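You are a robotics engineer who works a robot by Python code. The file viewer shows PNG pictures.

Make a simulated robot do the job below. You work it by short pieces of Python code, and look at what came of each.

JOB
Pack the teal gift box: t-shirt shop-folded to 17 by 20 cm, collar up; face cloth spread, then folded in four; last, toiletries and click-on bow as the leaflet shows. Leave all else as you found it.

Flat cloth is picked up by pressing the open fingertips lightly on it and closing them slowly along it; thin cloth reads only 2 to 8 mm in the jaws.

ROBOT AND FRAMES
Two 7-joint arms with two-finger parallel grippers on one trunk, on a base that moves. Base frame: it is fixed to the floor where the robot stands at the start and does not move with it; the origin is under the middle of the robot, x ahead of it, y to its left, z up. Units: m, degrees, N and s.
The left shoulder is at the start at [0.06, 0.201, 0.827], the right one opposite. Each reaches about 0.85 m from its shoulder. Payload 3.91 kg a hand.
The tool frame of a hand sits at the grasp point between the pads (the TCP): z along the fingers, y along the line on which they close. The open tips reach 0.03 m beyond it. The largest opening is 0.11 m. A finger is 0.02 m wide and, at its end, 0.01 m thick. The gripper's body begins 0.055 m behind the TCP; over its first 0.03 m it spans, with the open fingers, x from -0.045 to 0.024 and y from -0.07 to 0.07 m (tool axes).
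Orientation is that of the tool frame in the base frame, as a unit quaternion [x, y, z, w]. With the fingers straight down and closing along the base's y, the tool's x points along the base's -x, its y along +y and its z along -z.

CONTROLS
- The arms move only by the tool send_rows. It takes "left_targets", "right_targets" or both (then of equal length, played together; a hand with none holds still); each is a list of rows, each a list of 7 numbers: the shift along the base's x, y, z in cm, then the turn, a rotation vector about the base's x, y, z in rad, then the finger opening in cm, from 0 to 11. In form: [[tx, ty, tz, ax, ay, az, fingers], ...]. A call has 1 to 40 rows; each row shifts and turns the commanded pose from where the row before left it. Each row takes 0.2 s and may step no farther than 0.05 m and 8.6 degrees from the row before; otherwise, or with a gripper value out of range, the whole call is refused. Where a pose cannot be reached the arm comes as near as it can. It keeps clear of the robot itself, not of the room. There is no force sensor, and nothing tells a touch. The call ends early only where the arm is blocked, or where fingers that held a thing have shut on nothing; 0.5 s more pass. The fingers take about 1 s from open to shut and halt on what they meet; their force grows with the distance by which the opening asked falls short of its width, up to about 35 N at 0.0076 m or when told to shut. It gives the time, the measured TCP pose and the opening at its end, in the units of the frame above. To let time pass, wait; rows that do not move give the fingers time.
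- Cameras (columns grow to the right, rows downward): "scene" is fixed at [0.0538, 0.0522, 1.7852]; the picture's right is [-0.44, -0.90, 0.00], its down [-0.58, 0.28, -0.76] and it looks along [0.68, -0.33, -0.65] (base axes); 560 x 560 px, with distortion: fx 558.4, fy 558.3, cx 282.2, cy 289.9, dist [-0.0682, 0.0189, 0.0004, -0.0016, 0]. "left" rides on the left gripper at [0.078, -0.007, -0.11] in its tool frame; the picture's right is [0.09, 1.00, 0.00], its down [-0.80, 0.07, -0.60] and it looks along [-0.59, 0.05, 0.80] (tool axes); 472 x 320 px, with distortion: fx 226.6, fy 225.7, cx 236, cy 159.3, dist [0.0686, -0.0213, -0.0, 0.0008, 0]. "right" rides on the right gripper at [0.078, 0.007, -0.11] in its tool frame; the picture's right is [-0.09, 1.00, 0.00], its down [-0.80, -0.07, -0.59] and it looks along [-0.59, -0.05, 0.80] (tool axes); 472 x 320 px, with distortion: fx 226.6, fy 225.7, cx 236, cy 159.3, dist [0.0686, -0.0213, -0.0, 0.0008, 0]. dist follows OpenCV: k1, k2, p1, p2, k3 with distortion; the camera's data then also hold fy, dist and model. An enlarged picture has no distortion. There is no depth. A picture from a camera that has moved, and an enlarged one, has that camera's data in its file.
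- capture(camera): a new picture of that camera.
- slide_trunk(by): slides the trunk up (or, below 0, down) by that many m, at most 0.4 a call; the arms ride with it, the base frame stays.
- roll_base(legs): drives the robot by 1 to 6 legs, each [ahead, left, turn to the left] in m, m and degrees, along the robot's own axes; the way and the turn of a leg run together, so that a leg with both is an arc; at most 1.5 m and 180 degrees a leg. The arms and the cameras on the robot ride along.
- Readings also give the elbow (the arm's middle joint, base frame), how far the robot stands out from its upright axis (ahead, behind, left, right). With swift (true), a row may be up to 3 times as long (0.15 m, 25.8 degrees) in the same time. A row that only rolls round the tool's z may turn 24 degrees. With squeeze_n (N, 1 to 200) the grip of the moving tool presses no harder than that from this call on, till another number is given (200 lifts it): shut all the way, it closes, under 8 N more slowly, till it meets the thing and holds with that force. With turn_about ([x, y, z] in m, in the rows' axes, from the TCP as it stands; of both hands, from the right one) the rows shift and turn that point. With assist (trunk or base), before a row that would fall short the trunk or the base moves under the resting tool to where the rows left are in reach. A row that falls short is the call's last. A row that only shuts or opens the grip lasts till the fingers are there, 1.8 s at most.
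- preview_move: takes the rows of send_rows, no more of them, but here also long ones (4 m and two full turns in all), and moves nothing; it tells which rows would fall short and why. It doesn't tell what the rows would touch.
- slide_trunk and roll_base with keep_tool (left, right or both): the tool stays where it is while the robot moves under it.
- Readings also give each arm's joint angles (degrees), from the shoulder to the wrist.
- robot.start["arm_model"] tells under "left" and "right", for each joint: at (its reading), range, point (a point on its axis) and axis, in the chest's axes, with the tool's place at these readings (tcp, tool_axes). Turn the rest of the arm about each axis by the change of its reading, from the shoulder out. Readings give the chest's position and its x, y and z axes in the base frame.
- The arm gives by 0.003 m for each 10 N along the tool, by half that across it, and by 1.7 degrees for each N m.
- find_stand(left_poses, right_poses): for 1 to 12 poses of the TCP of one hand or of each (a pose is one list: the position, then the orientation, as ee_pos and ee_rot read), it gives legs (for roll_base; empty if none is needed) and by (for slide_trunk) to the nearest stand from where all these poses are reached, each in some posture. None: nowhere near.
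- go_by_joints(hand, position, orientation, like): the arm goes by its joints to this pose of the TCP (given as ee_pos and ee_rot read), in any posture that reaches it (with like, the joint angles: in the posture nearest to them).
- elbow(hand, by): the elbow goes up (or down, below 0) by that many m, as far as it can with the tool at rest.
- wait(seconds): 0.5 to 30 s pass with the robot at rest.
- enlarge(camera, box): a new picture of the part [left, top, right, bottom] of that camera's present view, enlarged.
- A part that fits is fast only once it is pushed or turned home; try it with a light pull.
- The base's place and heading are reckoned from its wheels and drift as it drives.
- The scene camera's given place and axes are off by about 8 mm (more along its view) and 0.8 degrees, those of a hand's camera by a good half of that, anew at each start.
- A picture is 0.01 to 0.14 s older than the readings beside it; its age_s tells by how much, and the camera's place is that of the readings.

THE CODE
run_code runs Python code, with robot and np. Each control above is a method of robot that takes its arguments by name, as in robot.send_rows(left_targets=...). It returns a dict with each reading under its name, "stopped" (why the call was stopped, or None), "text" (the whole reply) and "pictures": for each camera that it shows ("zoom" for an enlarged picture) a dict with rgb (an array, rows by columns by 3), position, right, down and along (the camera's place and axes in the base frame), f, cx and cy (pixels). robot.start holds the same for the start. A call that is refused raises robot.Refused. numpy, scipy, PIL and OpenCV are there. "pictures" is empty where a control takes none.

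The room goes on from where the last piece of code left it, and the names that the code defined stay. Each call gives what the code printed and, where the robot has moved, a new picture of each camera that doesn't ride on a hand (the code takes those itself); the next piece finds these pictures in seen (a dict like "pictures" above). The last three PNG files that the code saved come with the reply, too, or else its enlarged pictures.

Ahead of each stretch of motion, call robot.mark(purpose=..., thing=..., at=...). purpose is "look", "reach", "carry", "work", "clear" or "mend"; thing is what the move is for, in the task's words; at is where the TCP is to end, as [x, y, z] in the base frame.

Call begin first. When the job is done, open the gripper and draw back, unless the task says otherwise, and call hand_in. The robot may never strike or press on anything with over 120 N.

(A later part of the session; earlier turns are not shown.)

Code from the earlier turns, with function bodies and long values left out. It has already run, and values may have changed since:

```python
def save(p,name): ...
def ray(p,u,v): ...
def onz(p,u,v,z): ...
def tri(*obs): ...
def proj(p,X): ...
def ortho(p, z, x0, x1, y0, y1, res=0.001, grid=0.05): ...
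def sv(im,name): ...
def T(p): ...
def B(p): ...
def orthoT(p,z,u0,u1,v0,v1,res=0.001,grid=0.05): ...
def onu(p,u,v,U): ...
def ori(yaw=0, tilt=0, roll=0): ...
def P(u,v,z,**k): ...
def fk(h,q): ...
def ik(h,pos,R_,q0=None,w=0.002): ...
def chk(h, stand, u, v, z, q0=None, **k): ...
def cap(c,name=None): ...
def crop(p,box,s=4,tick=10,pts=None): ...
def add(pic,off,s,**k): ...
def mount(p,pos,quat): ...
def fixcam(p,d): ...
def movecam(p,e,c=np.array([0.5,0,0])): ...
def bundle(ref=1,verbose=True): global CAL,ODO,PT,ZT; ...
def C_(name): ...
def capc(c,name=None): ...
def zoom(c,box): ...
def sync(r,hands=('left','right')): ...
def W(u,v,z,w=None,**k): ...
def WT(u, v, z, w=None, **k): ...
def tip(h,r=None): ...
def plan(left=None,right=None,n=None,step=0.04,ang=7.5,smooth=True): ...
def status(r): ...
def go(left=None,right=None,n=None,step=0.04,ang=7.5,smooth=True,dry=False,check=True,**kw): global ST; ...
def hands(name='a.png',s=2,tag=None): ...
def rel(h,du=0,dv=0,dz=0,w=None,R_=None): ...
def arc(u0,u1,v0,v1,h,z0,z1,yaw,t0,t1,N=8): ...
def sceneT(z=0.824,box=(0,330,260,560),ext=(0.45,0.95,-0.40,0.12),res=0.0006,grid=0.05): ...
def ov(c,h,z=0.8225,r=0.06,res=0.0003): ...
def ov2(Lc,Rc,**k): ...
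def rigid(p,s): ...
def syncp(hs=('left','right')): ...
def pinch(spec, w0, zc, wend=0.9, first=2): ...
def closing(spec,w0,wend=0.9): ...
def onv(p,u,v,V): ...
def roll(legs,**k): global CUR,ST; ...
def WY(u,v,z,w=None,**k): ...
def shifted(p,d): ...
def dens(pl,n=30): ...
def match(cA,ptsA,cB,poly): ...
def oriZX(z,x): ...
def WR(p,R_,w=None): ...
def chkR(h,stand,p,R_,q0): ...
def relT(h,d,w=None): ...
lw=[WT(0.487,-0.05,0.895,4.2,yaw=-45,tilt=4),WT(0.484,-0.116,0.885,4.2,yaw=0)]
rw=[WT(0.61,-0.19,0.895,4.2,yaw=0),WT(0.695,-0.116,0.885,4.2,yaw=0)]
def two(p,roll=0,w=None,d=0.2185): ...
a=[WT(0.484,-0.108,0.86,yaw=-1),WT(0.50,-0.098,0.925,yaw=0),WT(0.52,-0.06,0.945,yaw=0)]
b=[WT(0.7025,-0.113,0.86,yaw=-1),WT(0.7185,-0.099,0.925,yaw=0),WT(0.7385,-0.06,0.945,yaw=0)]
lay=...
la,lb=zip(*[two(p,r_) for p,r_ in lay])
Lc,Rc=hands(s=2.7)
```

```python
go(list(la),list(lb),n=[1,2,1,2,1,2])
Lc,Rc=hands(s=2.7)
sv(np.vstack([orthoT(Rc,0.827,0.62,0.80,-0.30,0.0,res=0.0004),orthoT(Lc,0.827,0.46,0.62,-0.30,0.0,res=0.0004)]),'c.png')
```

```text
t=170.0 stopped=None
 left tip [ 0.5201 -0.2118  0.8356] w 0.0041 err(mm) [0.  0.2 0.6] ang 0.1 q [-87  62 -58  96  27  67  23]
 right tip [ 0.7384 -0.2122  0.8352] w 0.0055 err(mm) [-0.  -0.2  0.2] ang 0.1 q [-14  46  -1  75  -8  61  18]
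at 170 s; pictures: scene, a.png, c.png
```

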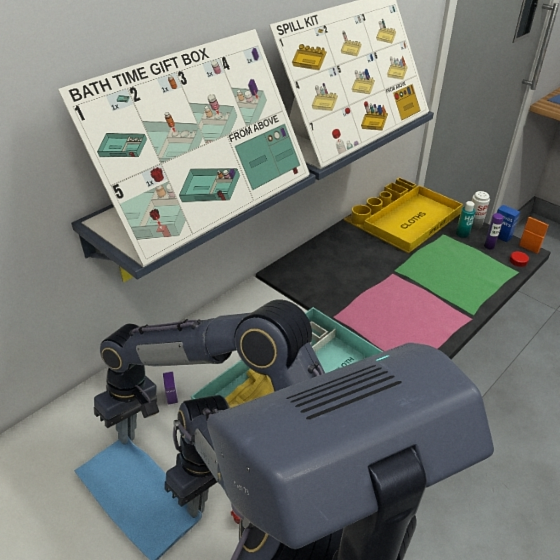

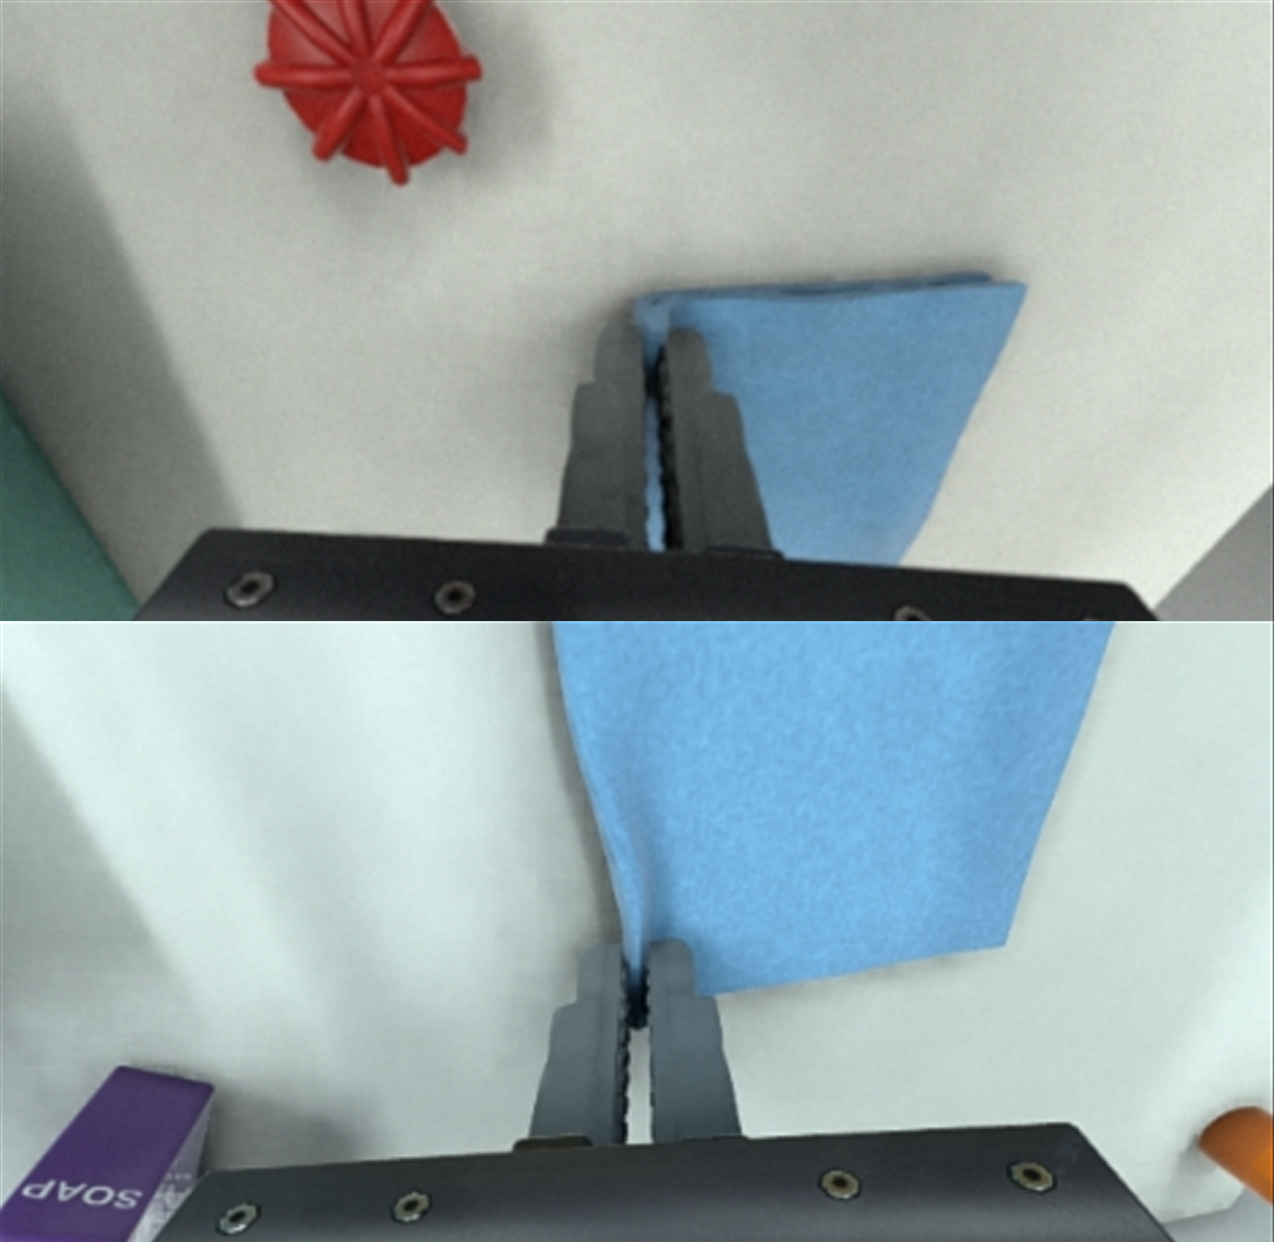

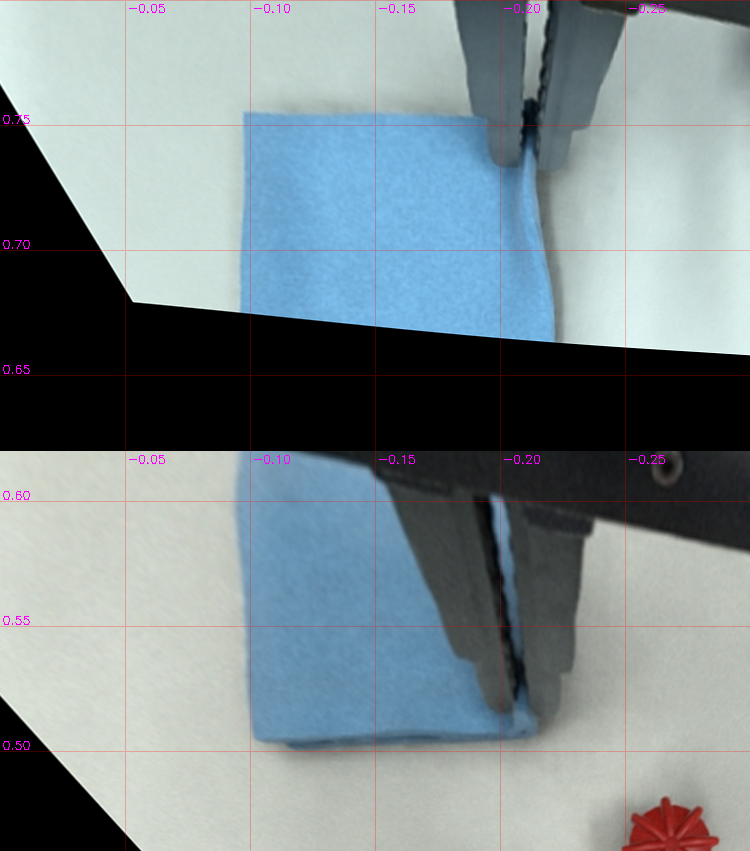

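```python
seq=[((0.52,-0.214,0.836),12,1.4),((0.52,-0.216,0.838),12,3.0),((0.52,-0.216,0.840),12,3.0),((0.52,-0.222,0.875),10,3.4)]
la,lb=zip(*[two(p,r_,w) for p,r_,w in seq])
lw=list(la)+[WT(0.51,-0.10,0.93,6,yaw=-20),WT(0.55,0.02,0.96,7,yaw=-40)]
rw=list(lb)+[WT(0.70,-0.205,0.90,5.0,yaw=45),WT(0.637,-0.163,0.885,5.0,yaw=90)]
go(lw,rw,n=[1,2,1,2,6,6],dry=True)
robot.mark(purpose='clear',thing='face cloth',at=list(rw[3][0]))
go(lw[:4],rw[:4],n=[1,2,1,2])
robot.mark(purpose='reach',thing='face cloth',at=list(WT(0.637,-0.163,0.828,yaw=90)[0]))
go(lw[4:],rw[4:],n=[6,6])
Lc,Rc=hands(s=2.7)
sv(np.hstack([orthoT(Rc,0.827,0.46,0.80,-0.30,-0.03,res=0.0005),orthoT(Lc,0.827,0.46,0.80,-0.30,-0.03,res=0.0005)]),'c.png')
sv(sceneT(z=0.827,ext=(0.46,0.80,-0.30,-0.03),res=0.0005),'b.png')
```

```text
18 rows; every row is in reach
t=171.9 stopped=None
 left tip [ 0.5201 -0.2214  0.8761] w 0.0342 err(mm) [0.1 0.5 1.1] ang 0.2 q [-89  59 -61  93  26  73  24]
 right tip [ 0.7387 -0.2222  0.8754] w 0.0342 err(mm) [ 0.2 -0.3  0.4] ang 0.2 q [-16  43  -2  72  -9  67  18]
t=175.5 stopped=None
 left tip [0.55   0.0193 0.96  ] w 0.0701 err(mm) [ 0.  -0.7  0. ] ang 0.2 q [-80  18 -71 106  -3  72 -30]
 right tip [ 0.6372 -0.1633  0.8852] w 0.0505 err(mm) [ 0.3 -0.3  0.2] ang 0.2 q [-20  38  15  88 -28  69 -44]
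at 176 s; pictures: scene, a.png, c.png, b.png
```

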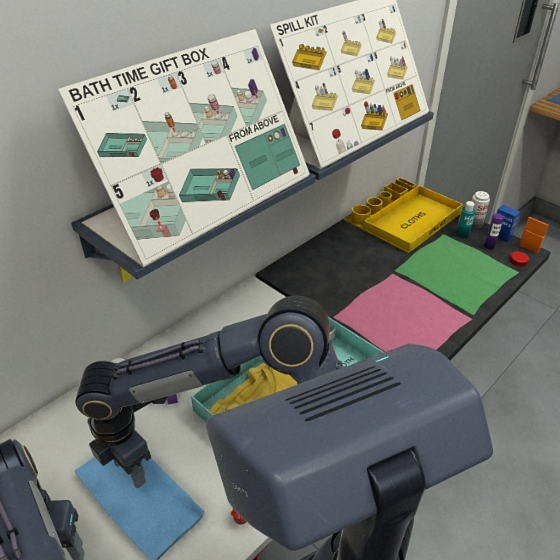

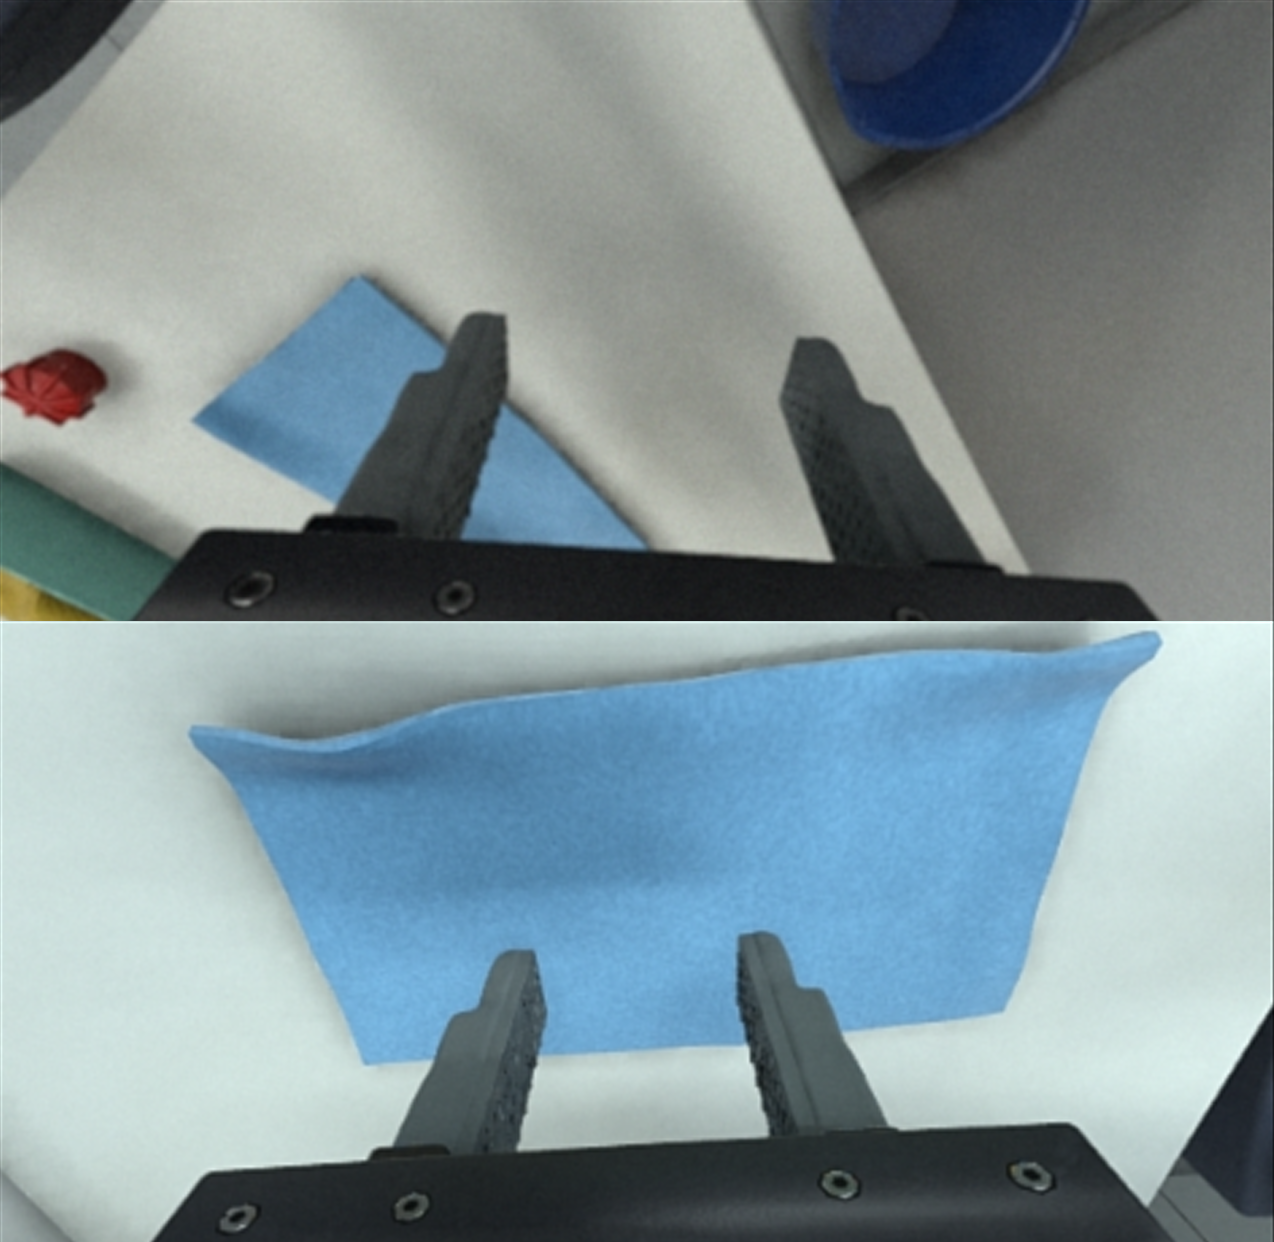

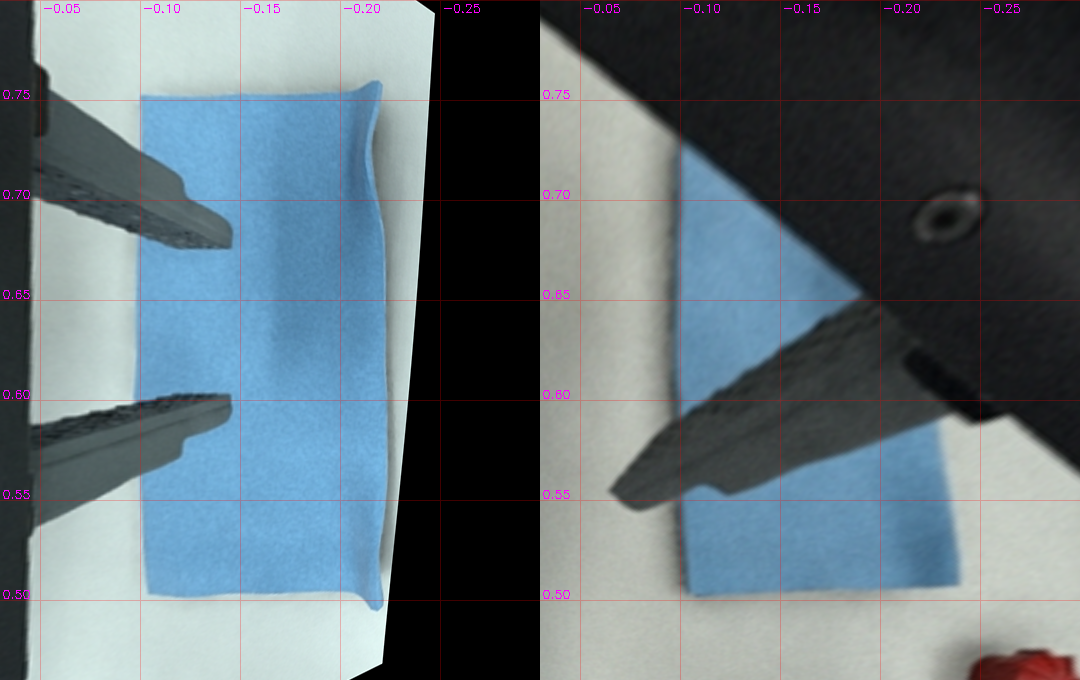

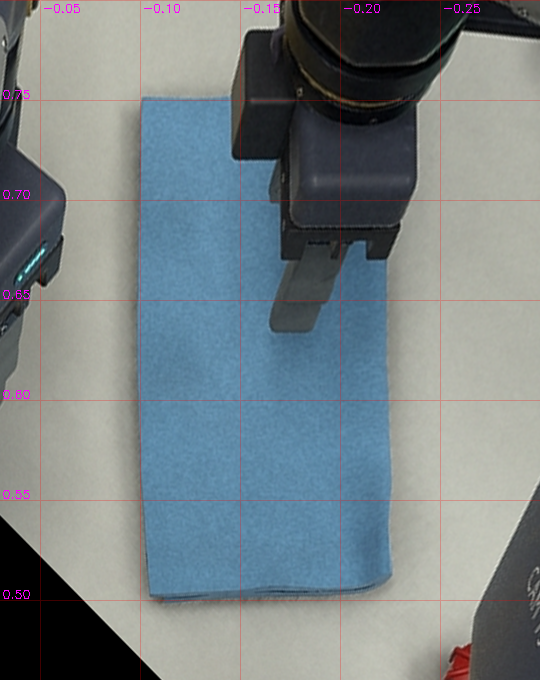

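```python
syncp()
go(None,[WT(0.634,-0.165,0.838,yaw=90),WT(0.634,-0.165,0.8240,yaw=90)],n=[2,2])
closing({'right':(0,0)},5.0,1.4)
Lc,Rc=hands(s=2.7)
sv(sceneT(z=0.827,ext=(0.46,0.80,-0.30,-0.03),res=0.0005),'b.png')
```

```text
t=176.7 stopped=None
 left tip [0.5499 0.0194 0.96  ] w 0.0701 err(mm) [-0.2  0.1  0. ] ang 0.2 q [-80  18 -71 106  -3  71 -30]
 right tip [ 0.6343 -0.1654  0.8266] w 0.0505 err(mm) [ 0.3 -0.3  2.6] ang 0.1 q [-19  42  13  93 -31  60 -42]
t=180.4 stopped=None
 left tip [0.55   0.0194 0.9601] w 0.0701 err(mm) [-0.1  0.1  0.1] ang 0.2 q [-80  18 -71 106  -3  72 -30]
 right tip [ 0.6341 -0.1652  0.8268] w 0.0092 err(mm) [ 0.2 -0.3  2.3] ang 0.3 q [-19  42  13  93 -30  60 -42]
at 180 s; pictures: scene, a.png, b.png
```

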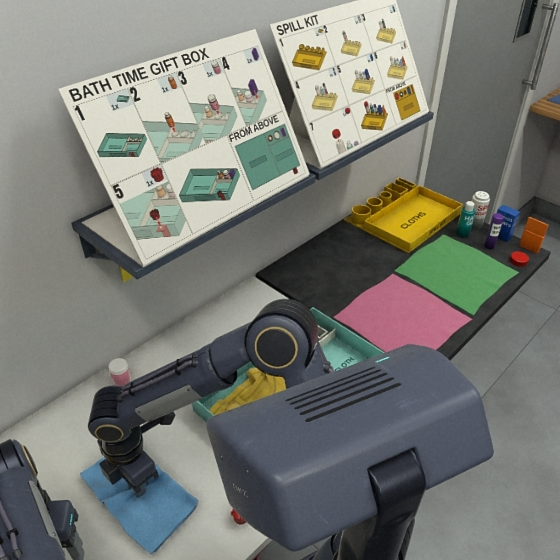

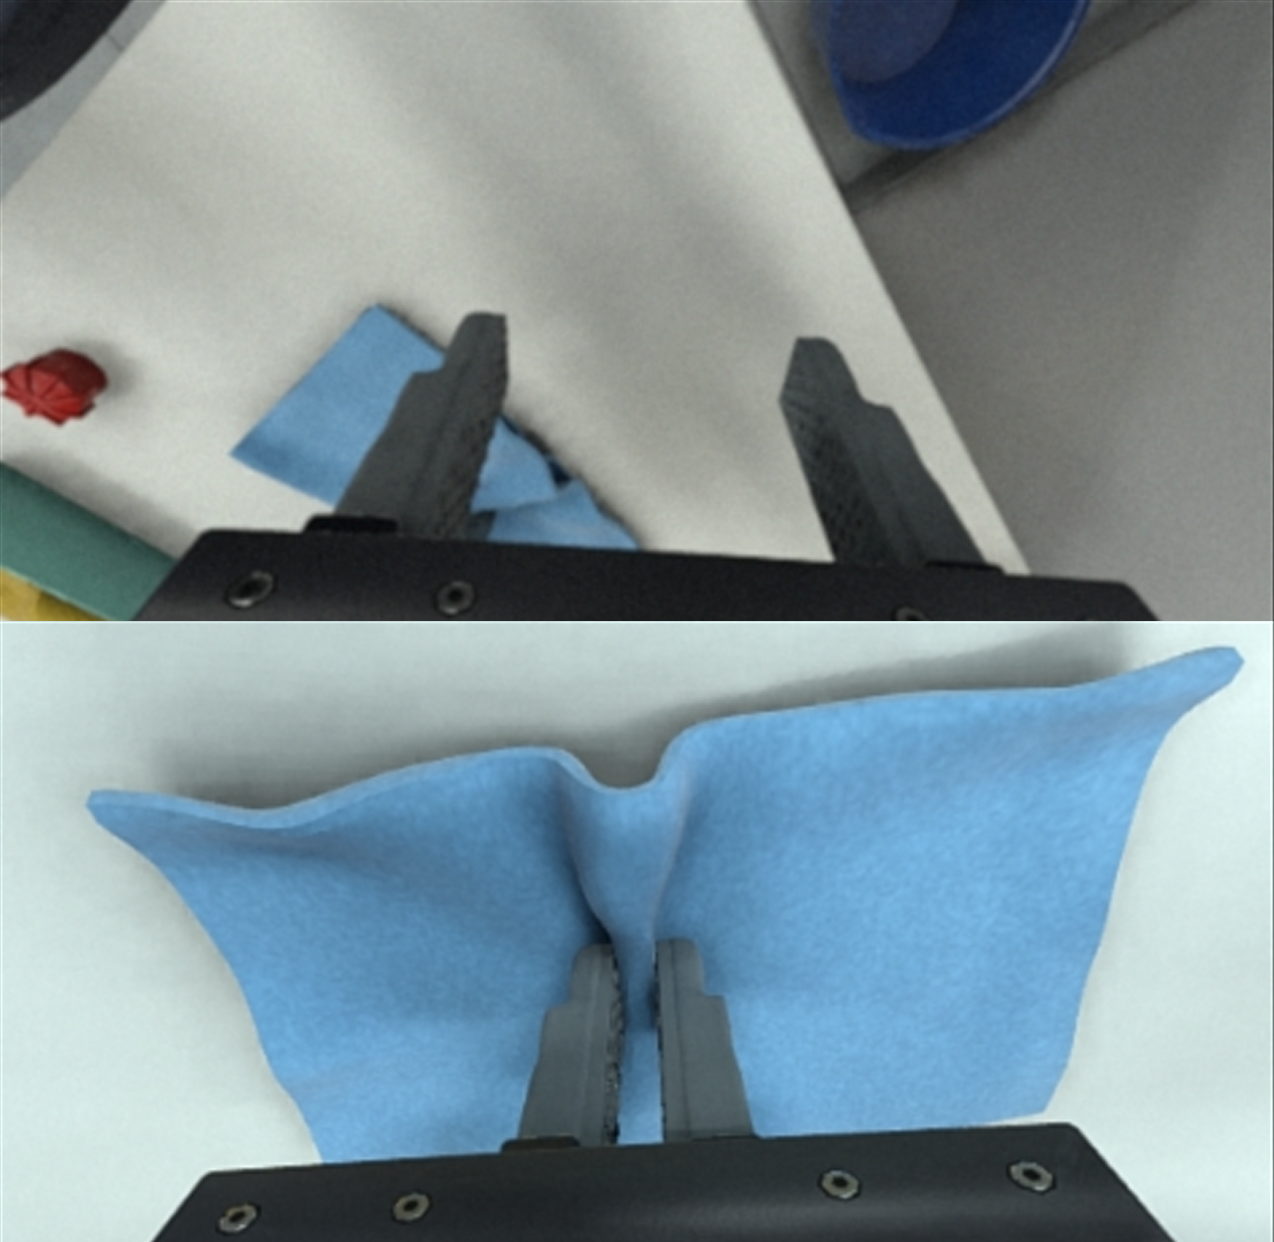

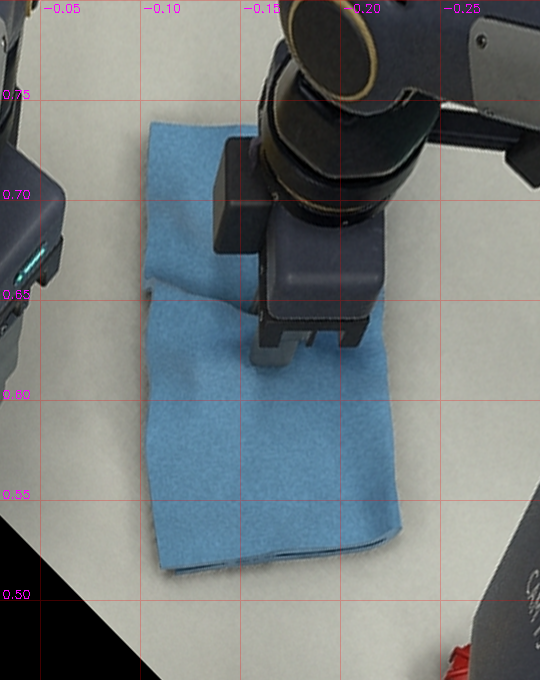

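```python
rw=[WT(0.634,-0.165,0.87,yaw=90),WT(0.632,-0.175,0.95,yaw=90),WT(0.625,-0.24,1.005,yaw=90,tilt=5)]
robot.mark(purpose='work',thing='face cloth',at=list(rw[-1][0]))
go(None,rw,n=[2,3,3])
Lc,Rc=hands(s=2.7)
save(robot.enlarge(camera='scene',box=[70,350,250,530])['pictures']['zoom'],'b.png')
```

```text
t=182.5 stopped=None
 left tip [0.5501 0.0191 0.9601] w 0.0701 err(mm) [ 0.  -0.2  0.1] ang 0.2 q [-80  18 -71 106  -3  72 -30]
 right tip [ 0.625  -0.2413  1.0053] w 0.0090 err(mm) [ 0.2 -1.2  0.3] ang 0.4 q [-16  21  16  86 -26  82 -53]
at 185 s; pictures: scene, a.png, b.png
```

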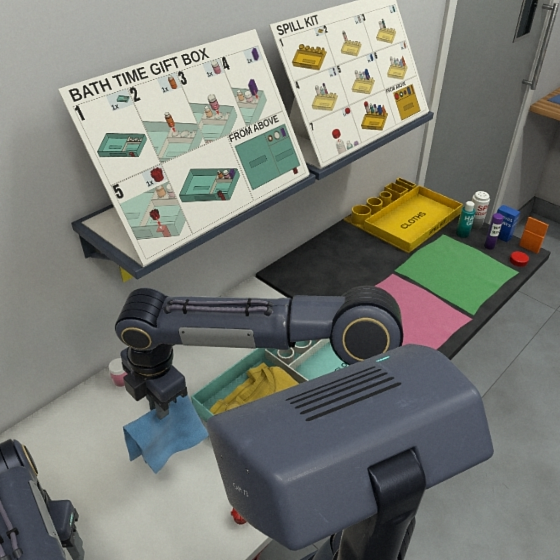

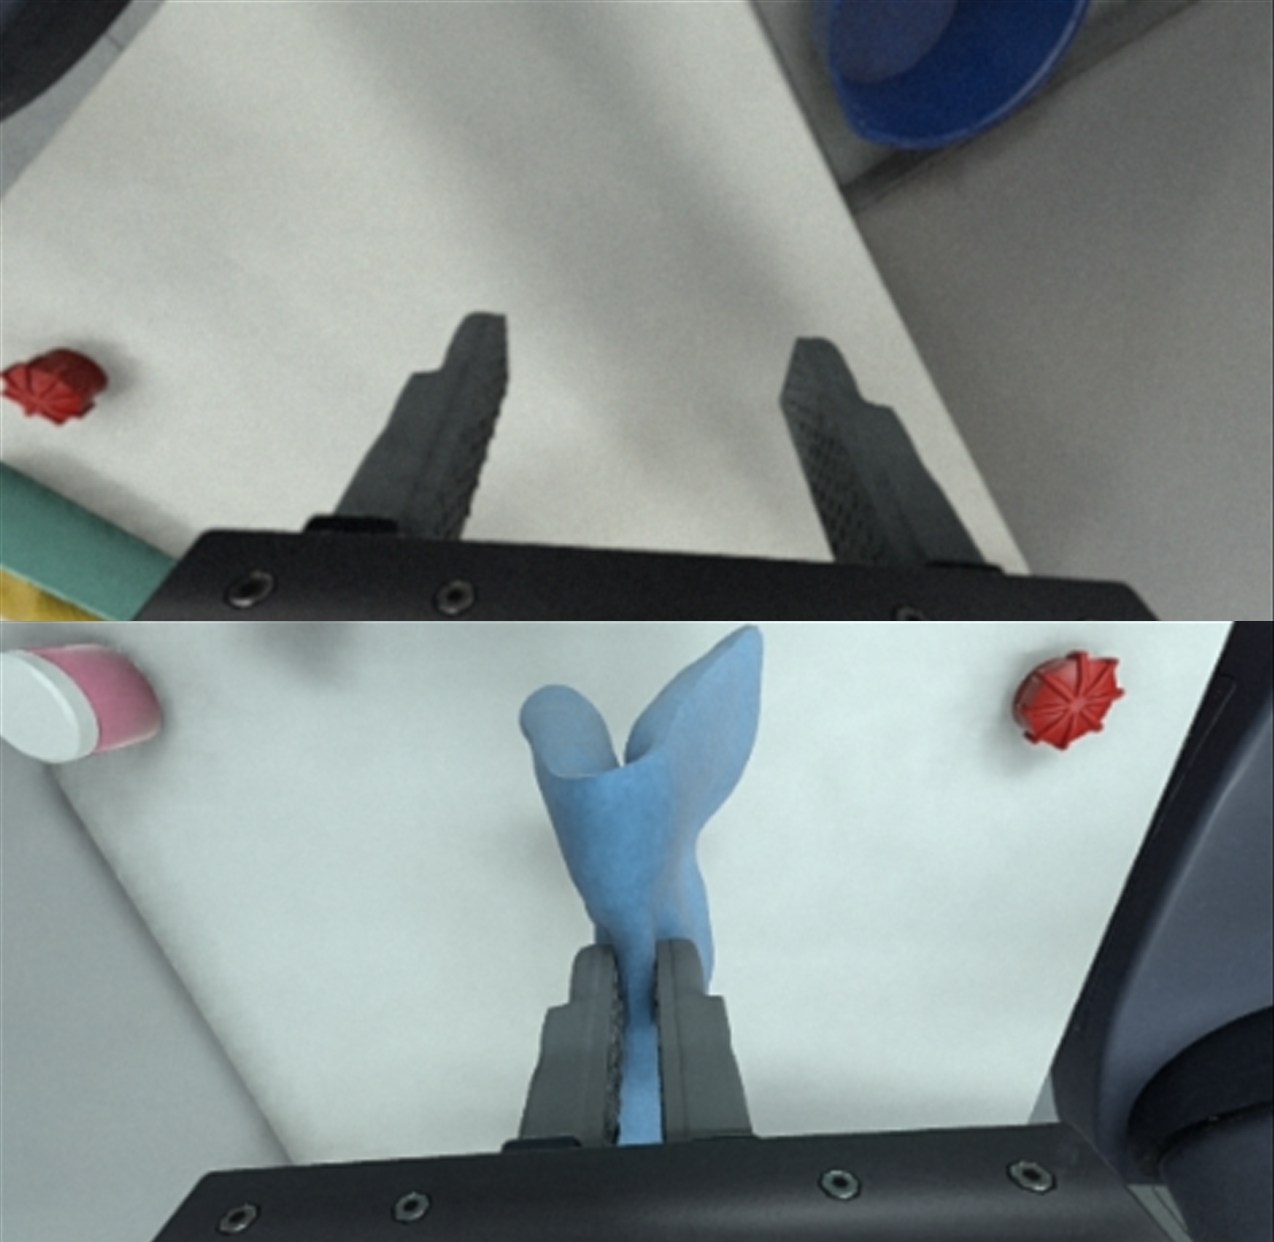

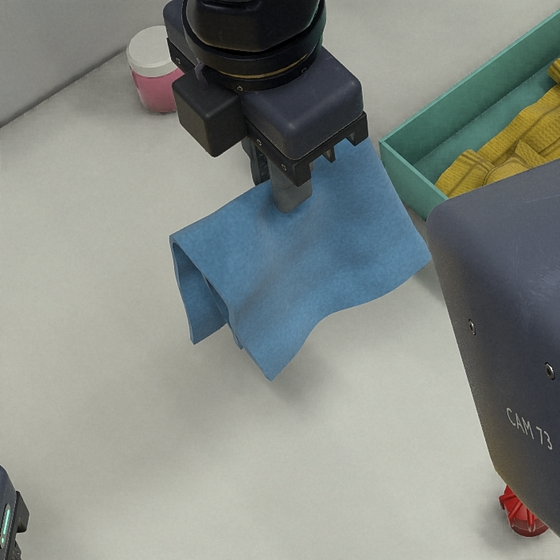

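```python
rw=[WT(0.63,-0.45,1.01,yaw=90,tilt=14),WT(0.645,-0.62,1.005,yaw=90,tilt=20),WT(0.655,-0.653,0.99,yaw=90,tilt=20)]
robot.mark(purpose='carry',thing='face cloth',at=list(WT(0.51,-0.653,0.845,yaw=90)[0]))
go(None,rw,n=[6,5,2])
Lc,Rc=hands(s=2.7,tag='10')
save(robot.enlarge(camera='scene',box=[230,240,400,410])['pictures']['zoom'],'b.png')
sv(orthoT(Rc,0.852,0.44,0.74,-0.76,-0.48,res=0.0005,grid=0.02),'c.png')
```

```text
t=189.0 stopped=None
 left tip [0.5501 0.0184 0.9602] w 0.0701 err(mm) [ 0.1 -1.   0.2] ang 0.2 q [-80  18 -71 106  -3  72 -30]
 right tip [ 0.6553 -0.6534  0.99  ] w 0.0084 err(mm) [ 0.5 -0.3  0. ] ang 0.3 q [  25   13   -7   74   -5   65 -124]
at 189 s; pictures: scene, a.png, b.png, c.png
```

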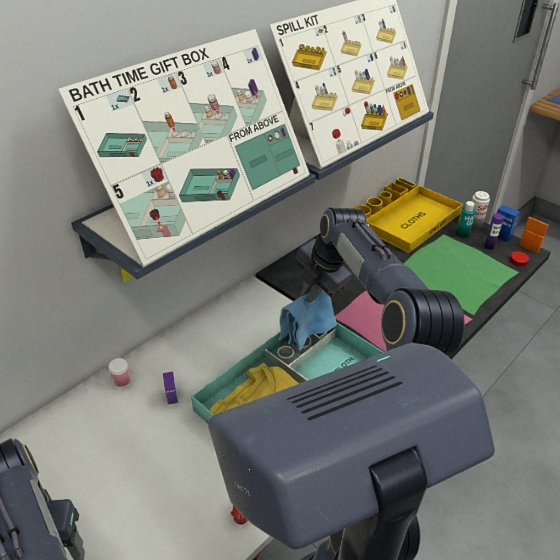

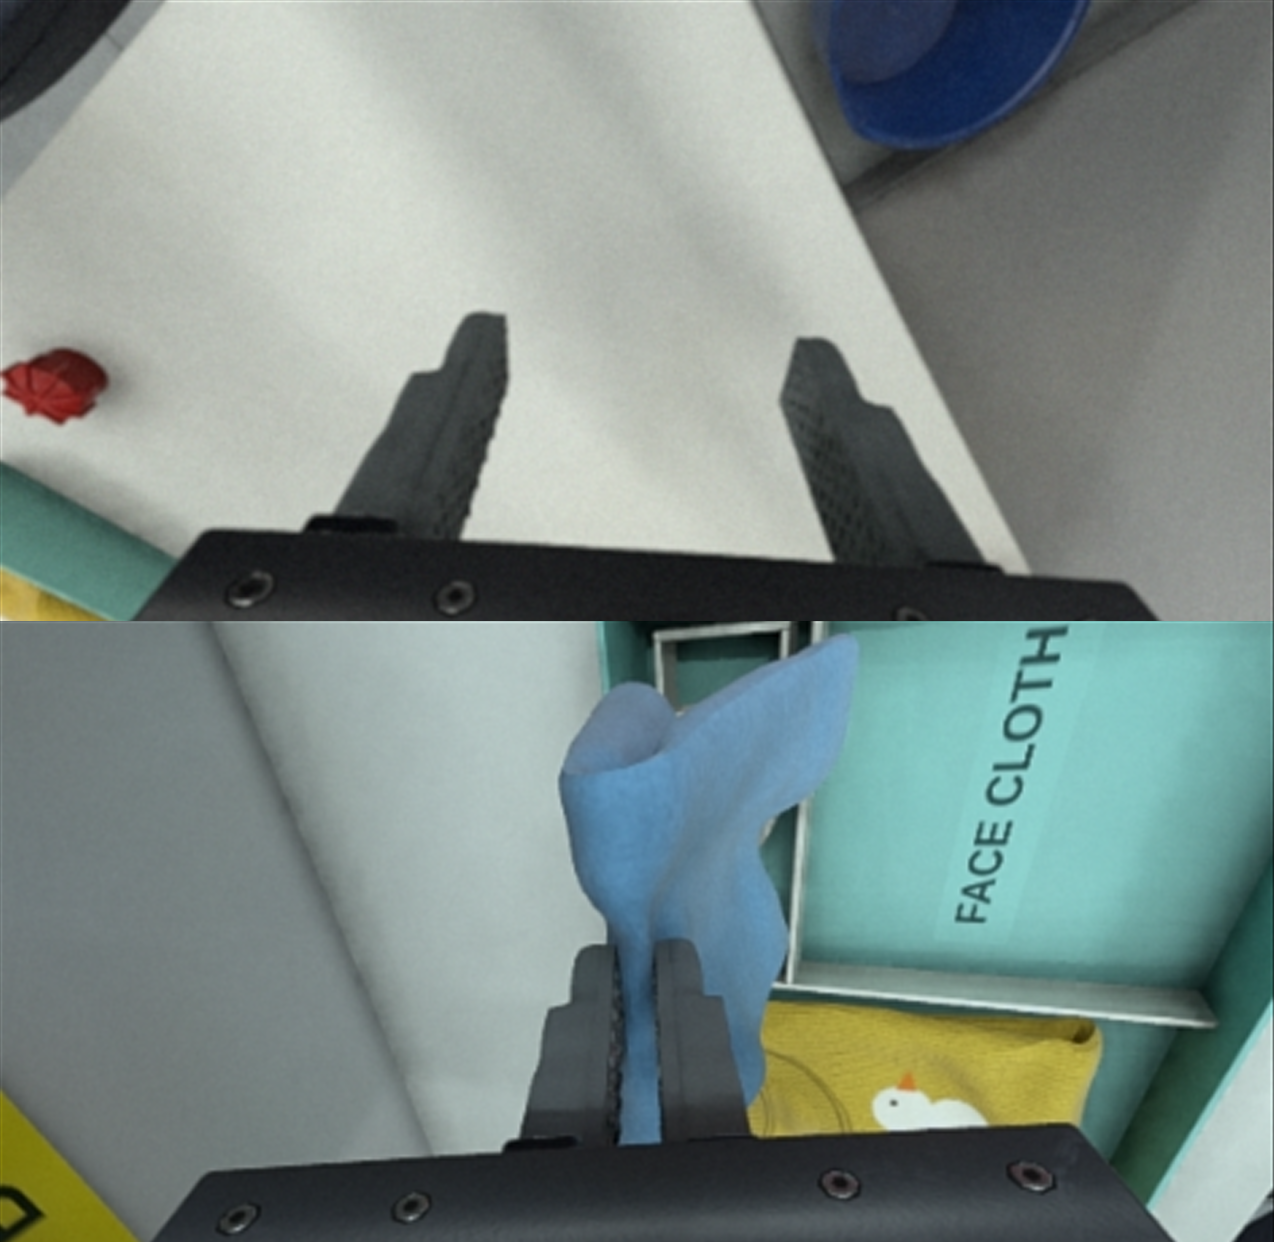

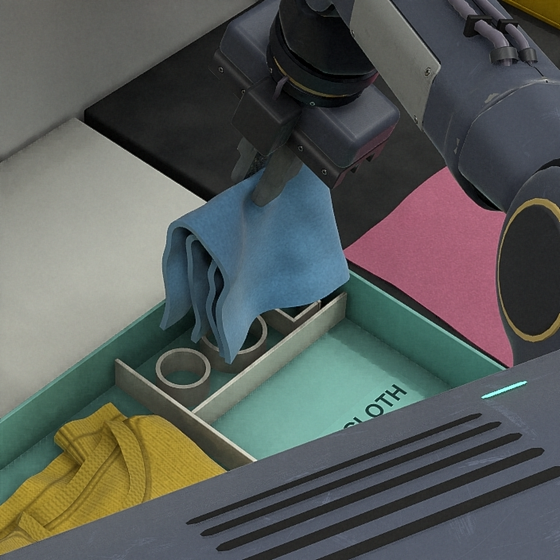

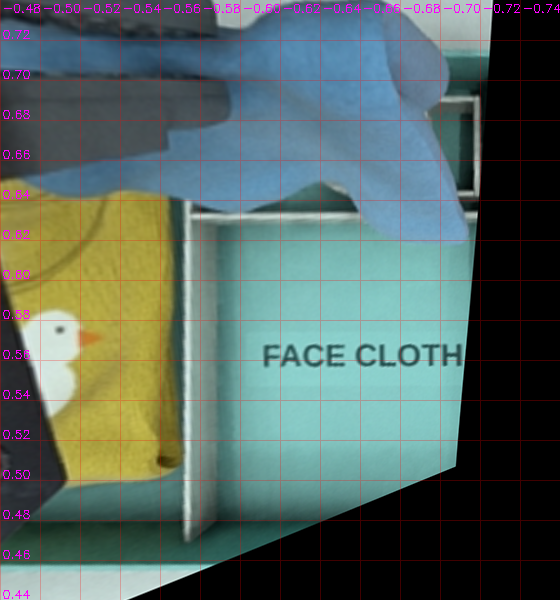

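```python
import time
print(tip('right'), tip('left'))
Lc,Rc=hands()
Sc=capc('scene')
from PIL import Image
Image.fromarray(Sc['rgb']).resize((1120,1120),Image.LANCZOS).save('s.png')
```

```text
[ 0.6553 -0.6534  0.99  ] [0.5501 0.0184 0.9602]
at 189 s; pictures: a.png, s.png
```

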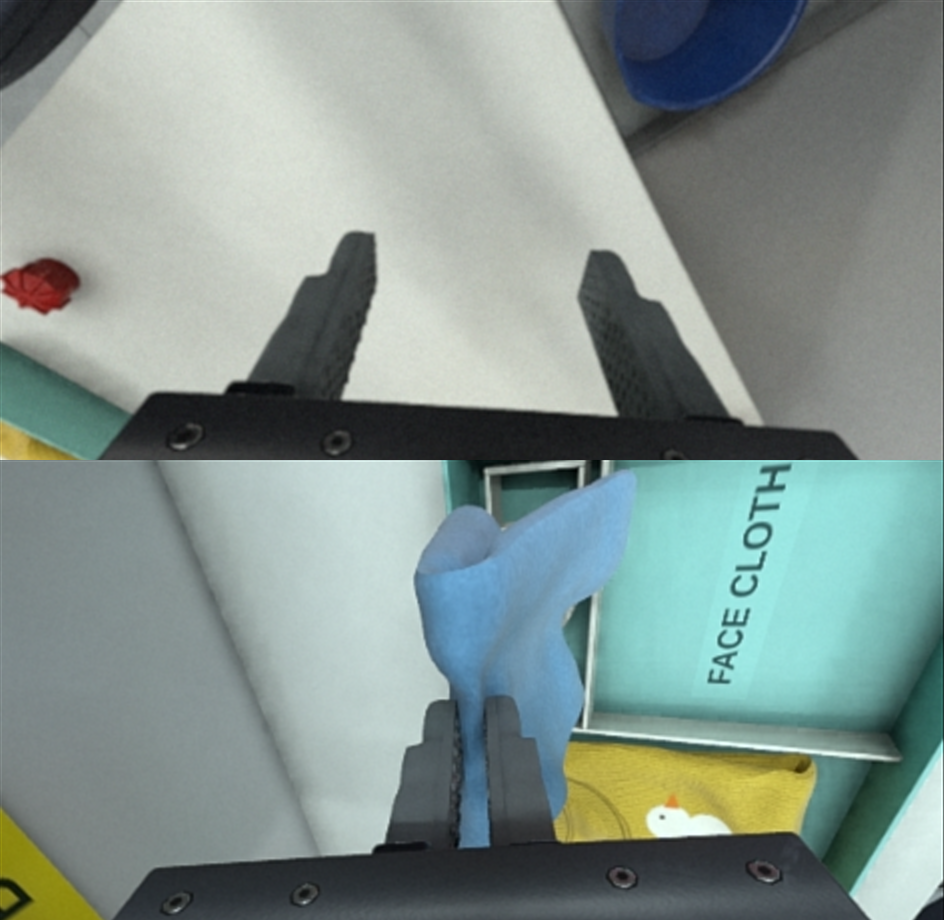

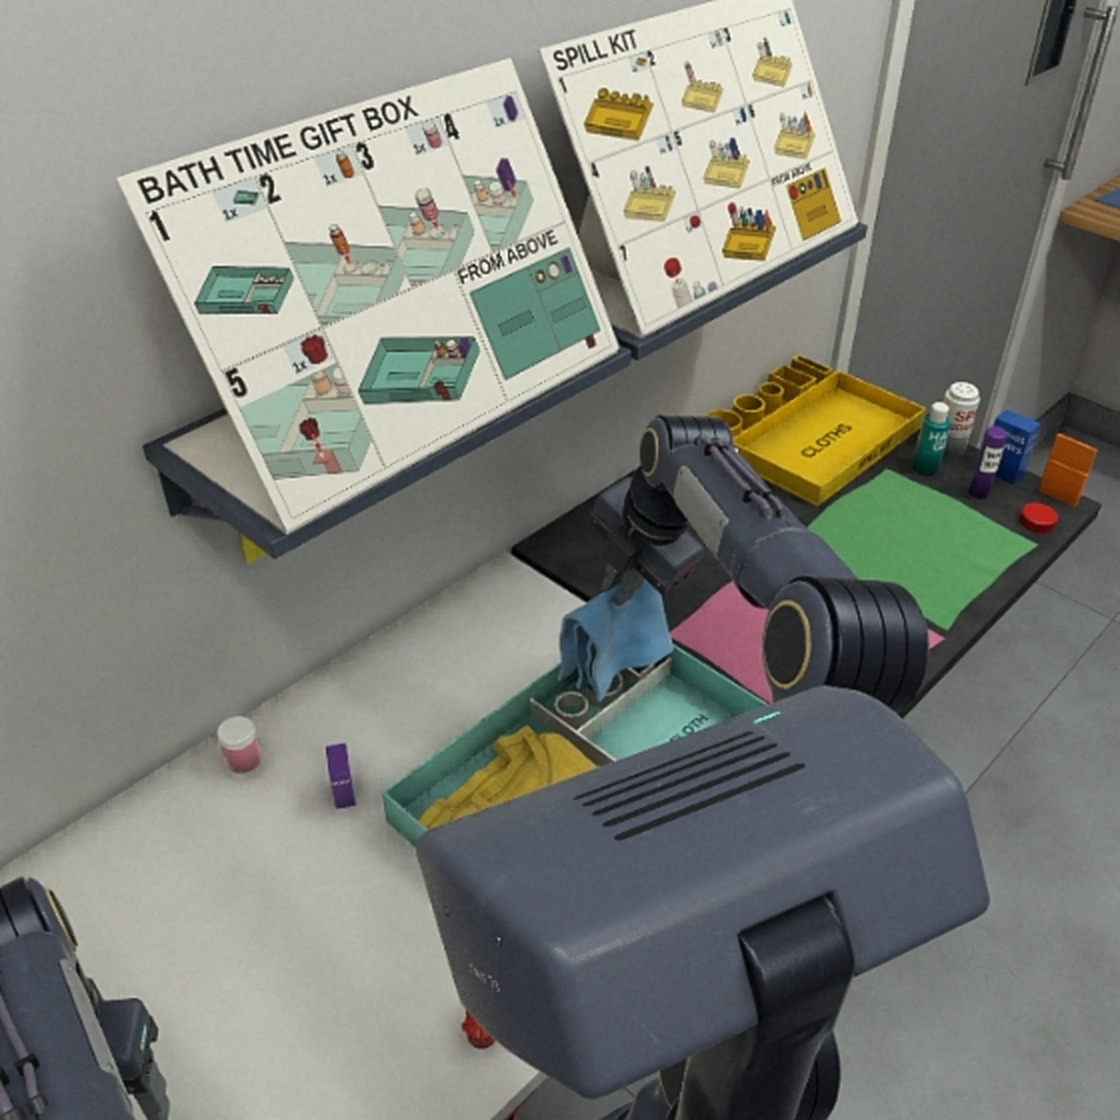

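```python
robot.mark(purpose='carry',thing='face cloth',at=list(WT(0.575,-0.652,0.905,yaw=90,tilt=12)[0]))
wps=[WT(0.672,-0.652,0.968,0,yaw=90,tilt=20),WT(0.666,-0.652,0.946,0,yaw=90,tilt=20),WT(0.62,-0.652,0.933,0,yaw=90,tilt=17),WT(0.575,-0.652,0.903,0,yaw=90,tilt=12)]
go(None,wps,n=[3,3,4,4])
Lc,Rc=hands(s=2.2)
Z=zoom('scene',(250,270,410,430))
sv(Z['rgb'],'s.png')
```

```text
t=192.6 stopped=None
 left tip [0.5502 0.0183 0.9602] w 0.0701 err(mm) [ 0.2 -1.   0.2] ang 0.2 q [-80  18 -71 106  -3  72 -30]
 right tip [ 0.5752 -0.6516  0.9029] w 0.0085 err(mm) [ 0.3  0.3 -0. ] ang 0.3 q [  30   10  -10   92   -7   57 -128]
at 193 s; pictures: scene, a.png, s.png
```

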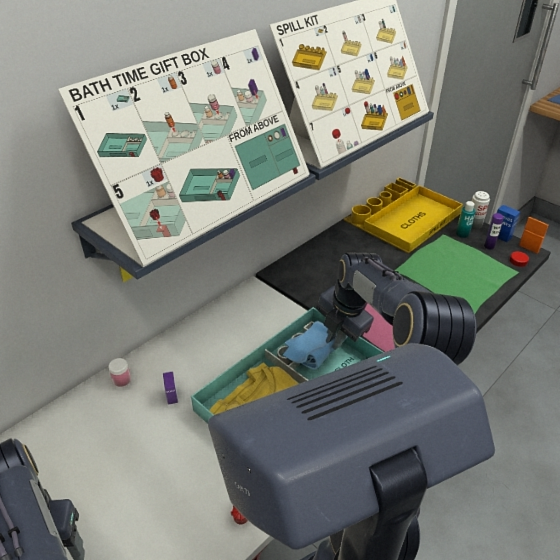

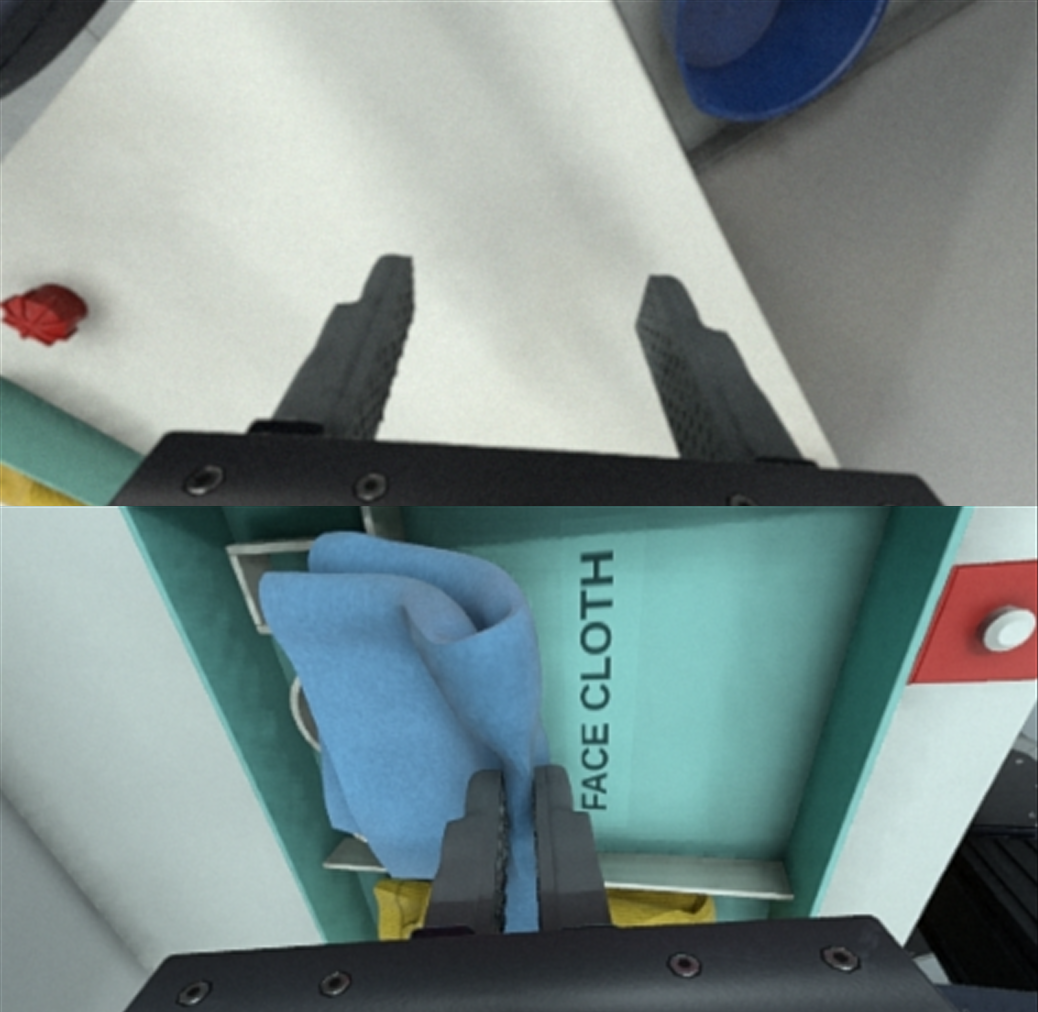

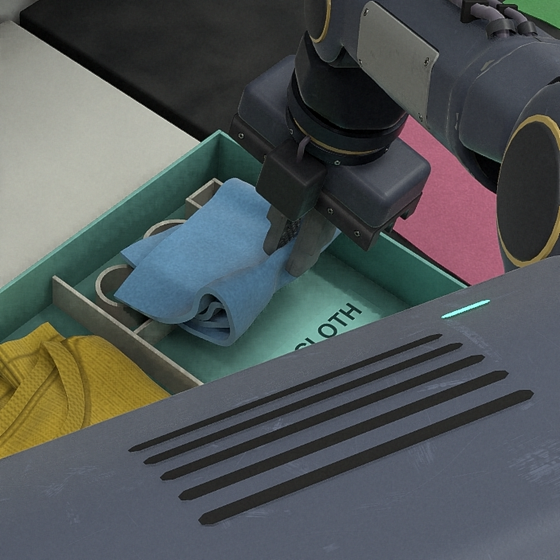

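```python
a=orthoT(Rc,0.857,0.44,0.74,-0.78,-0.50,res=0.0005,grid=0.02)
b=orthoT(Z,0.857,0.44,0.74,-0.78,-0.50,res=0.0005,grid=0.02)
sv(np.hstack([a,b]),'a.png')
```

```text
at 193 s; pictures: a.png
```

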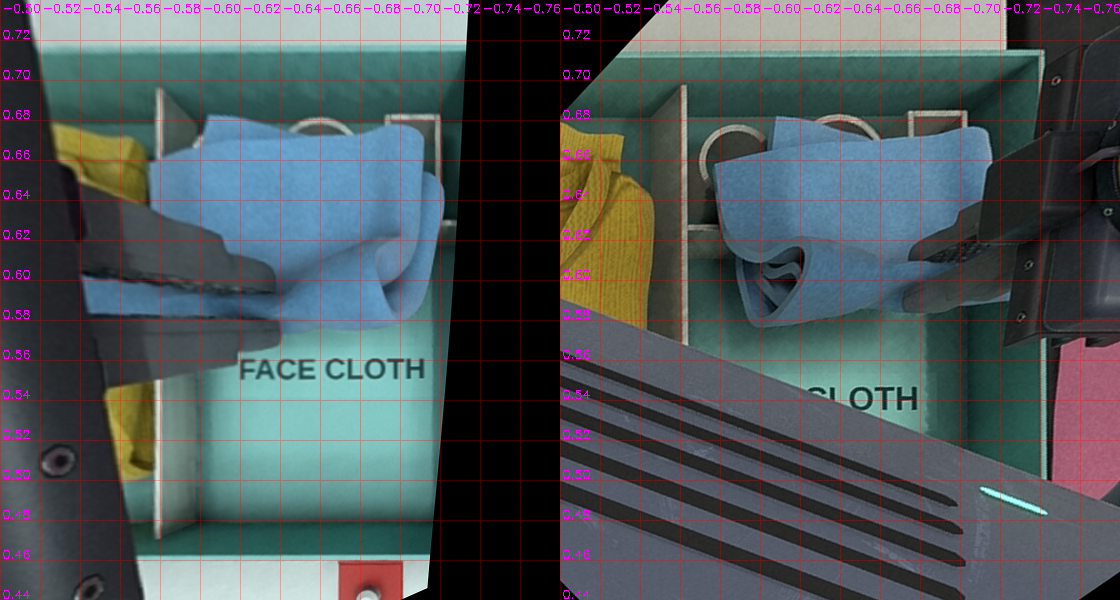

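```python
robot.mark(purpose='carry',thing='face cloth',at=list(WT(0.504,-0.657,0.843,yaw=90,tilt=0)[0]))
wps=[WT(0.53,-0.657,0.868,0,yaw=90,tilt=5),WT(0.504,-0.657,0.843,0,yaw=90,tilt=0)]
go(None,wps,n=[5,4])
Lc,Rc=hands(s=2.2)
Z=zoom('scene',(250,270,410,430))
sv(Z['rgb'],'s.png')
sv(orthoT(Rc,0.832,0.44,0.74,-0.78,-0.50,res=0.0004,grid=0.02),'b.png')
```

```text
t=194.8 stopped=None
 left tip [0.5502 0.0183 0.9602] w 0.0701 err(mm) [ 0.2 -1.   0.2] ang 0.2 q [-80  18 -71 106  -3  72 -30]
 right tip [ 0.5048 -0.6568  0.8438] w 0.0084 err(mm) [0.9 0.2 0.8] ang 0.2 q [  32   12  -13   99  -14   56 -127]
at 195 s; pictures: scene, a.png, s.png, b.png
```

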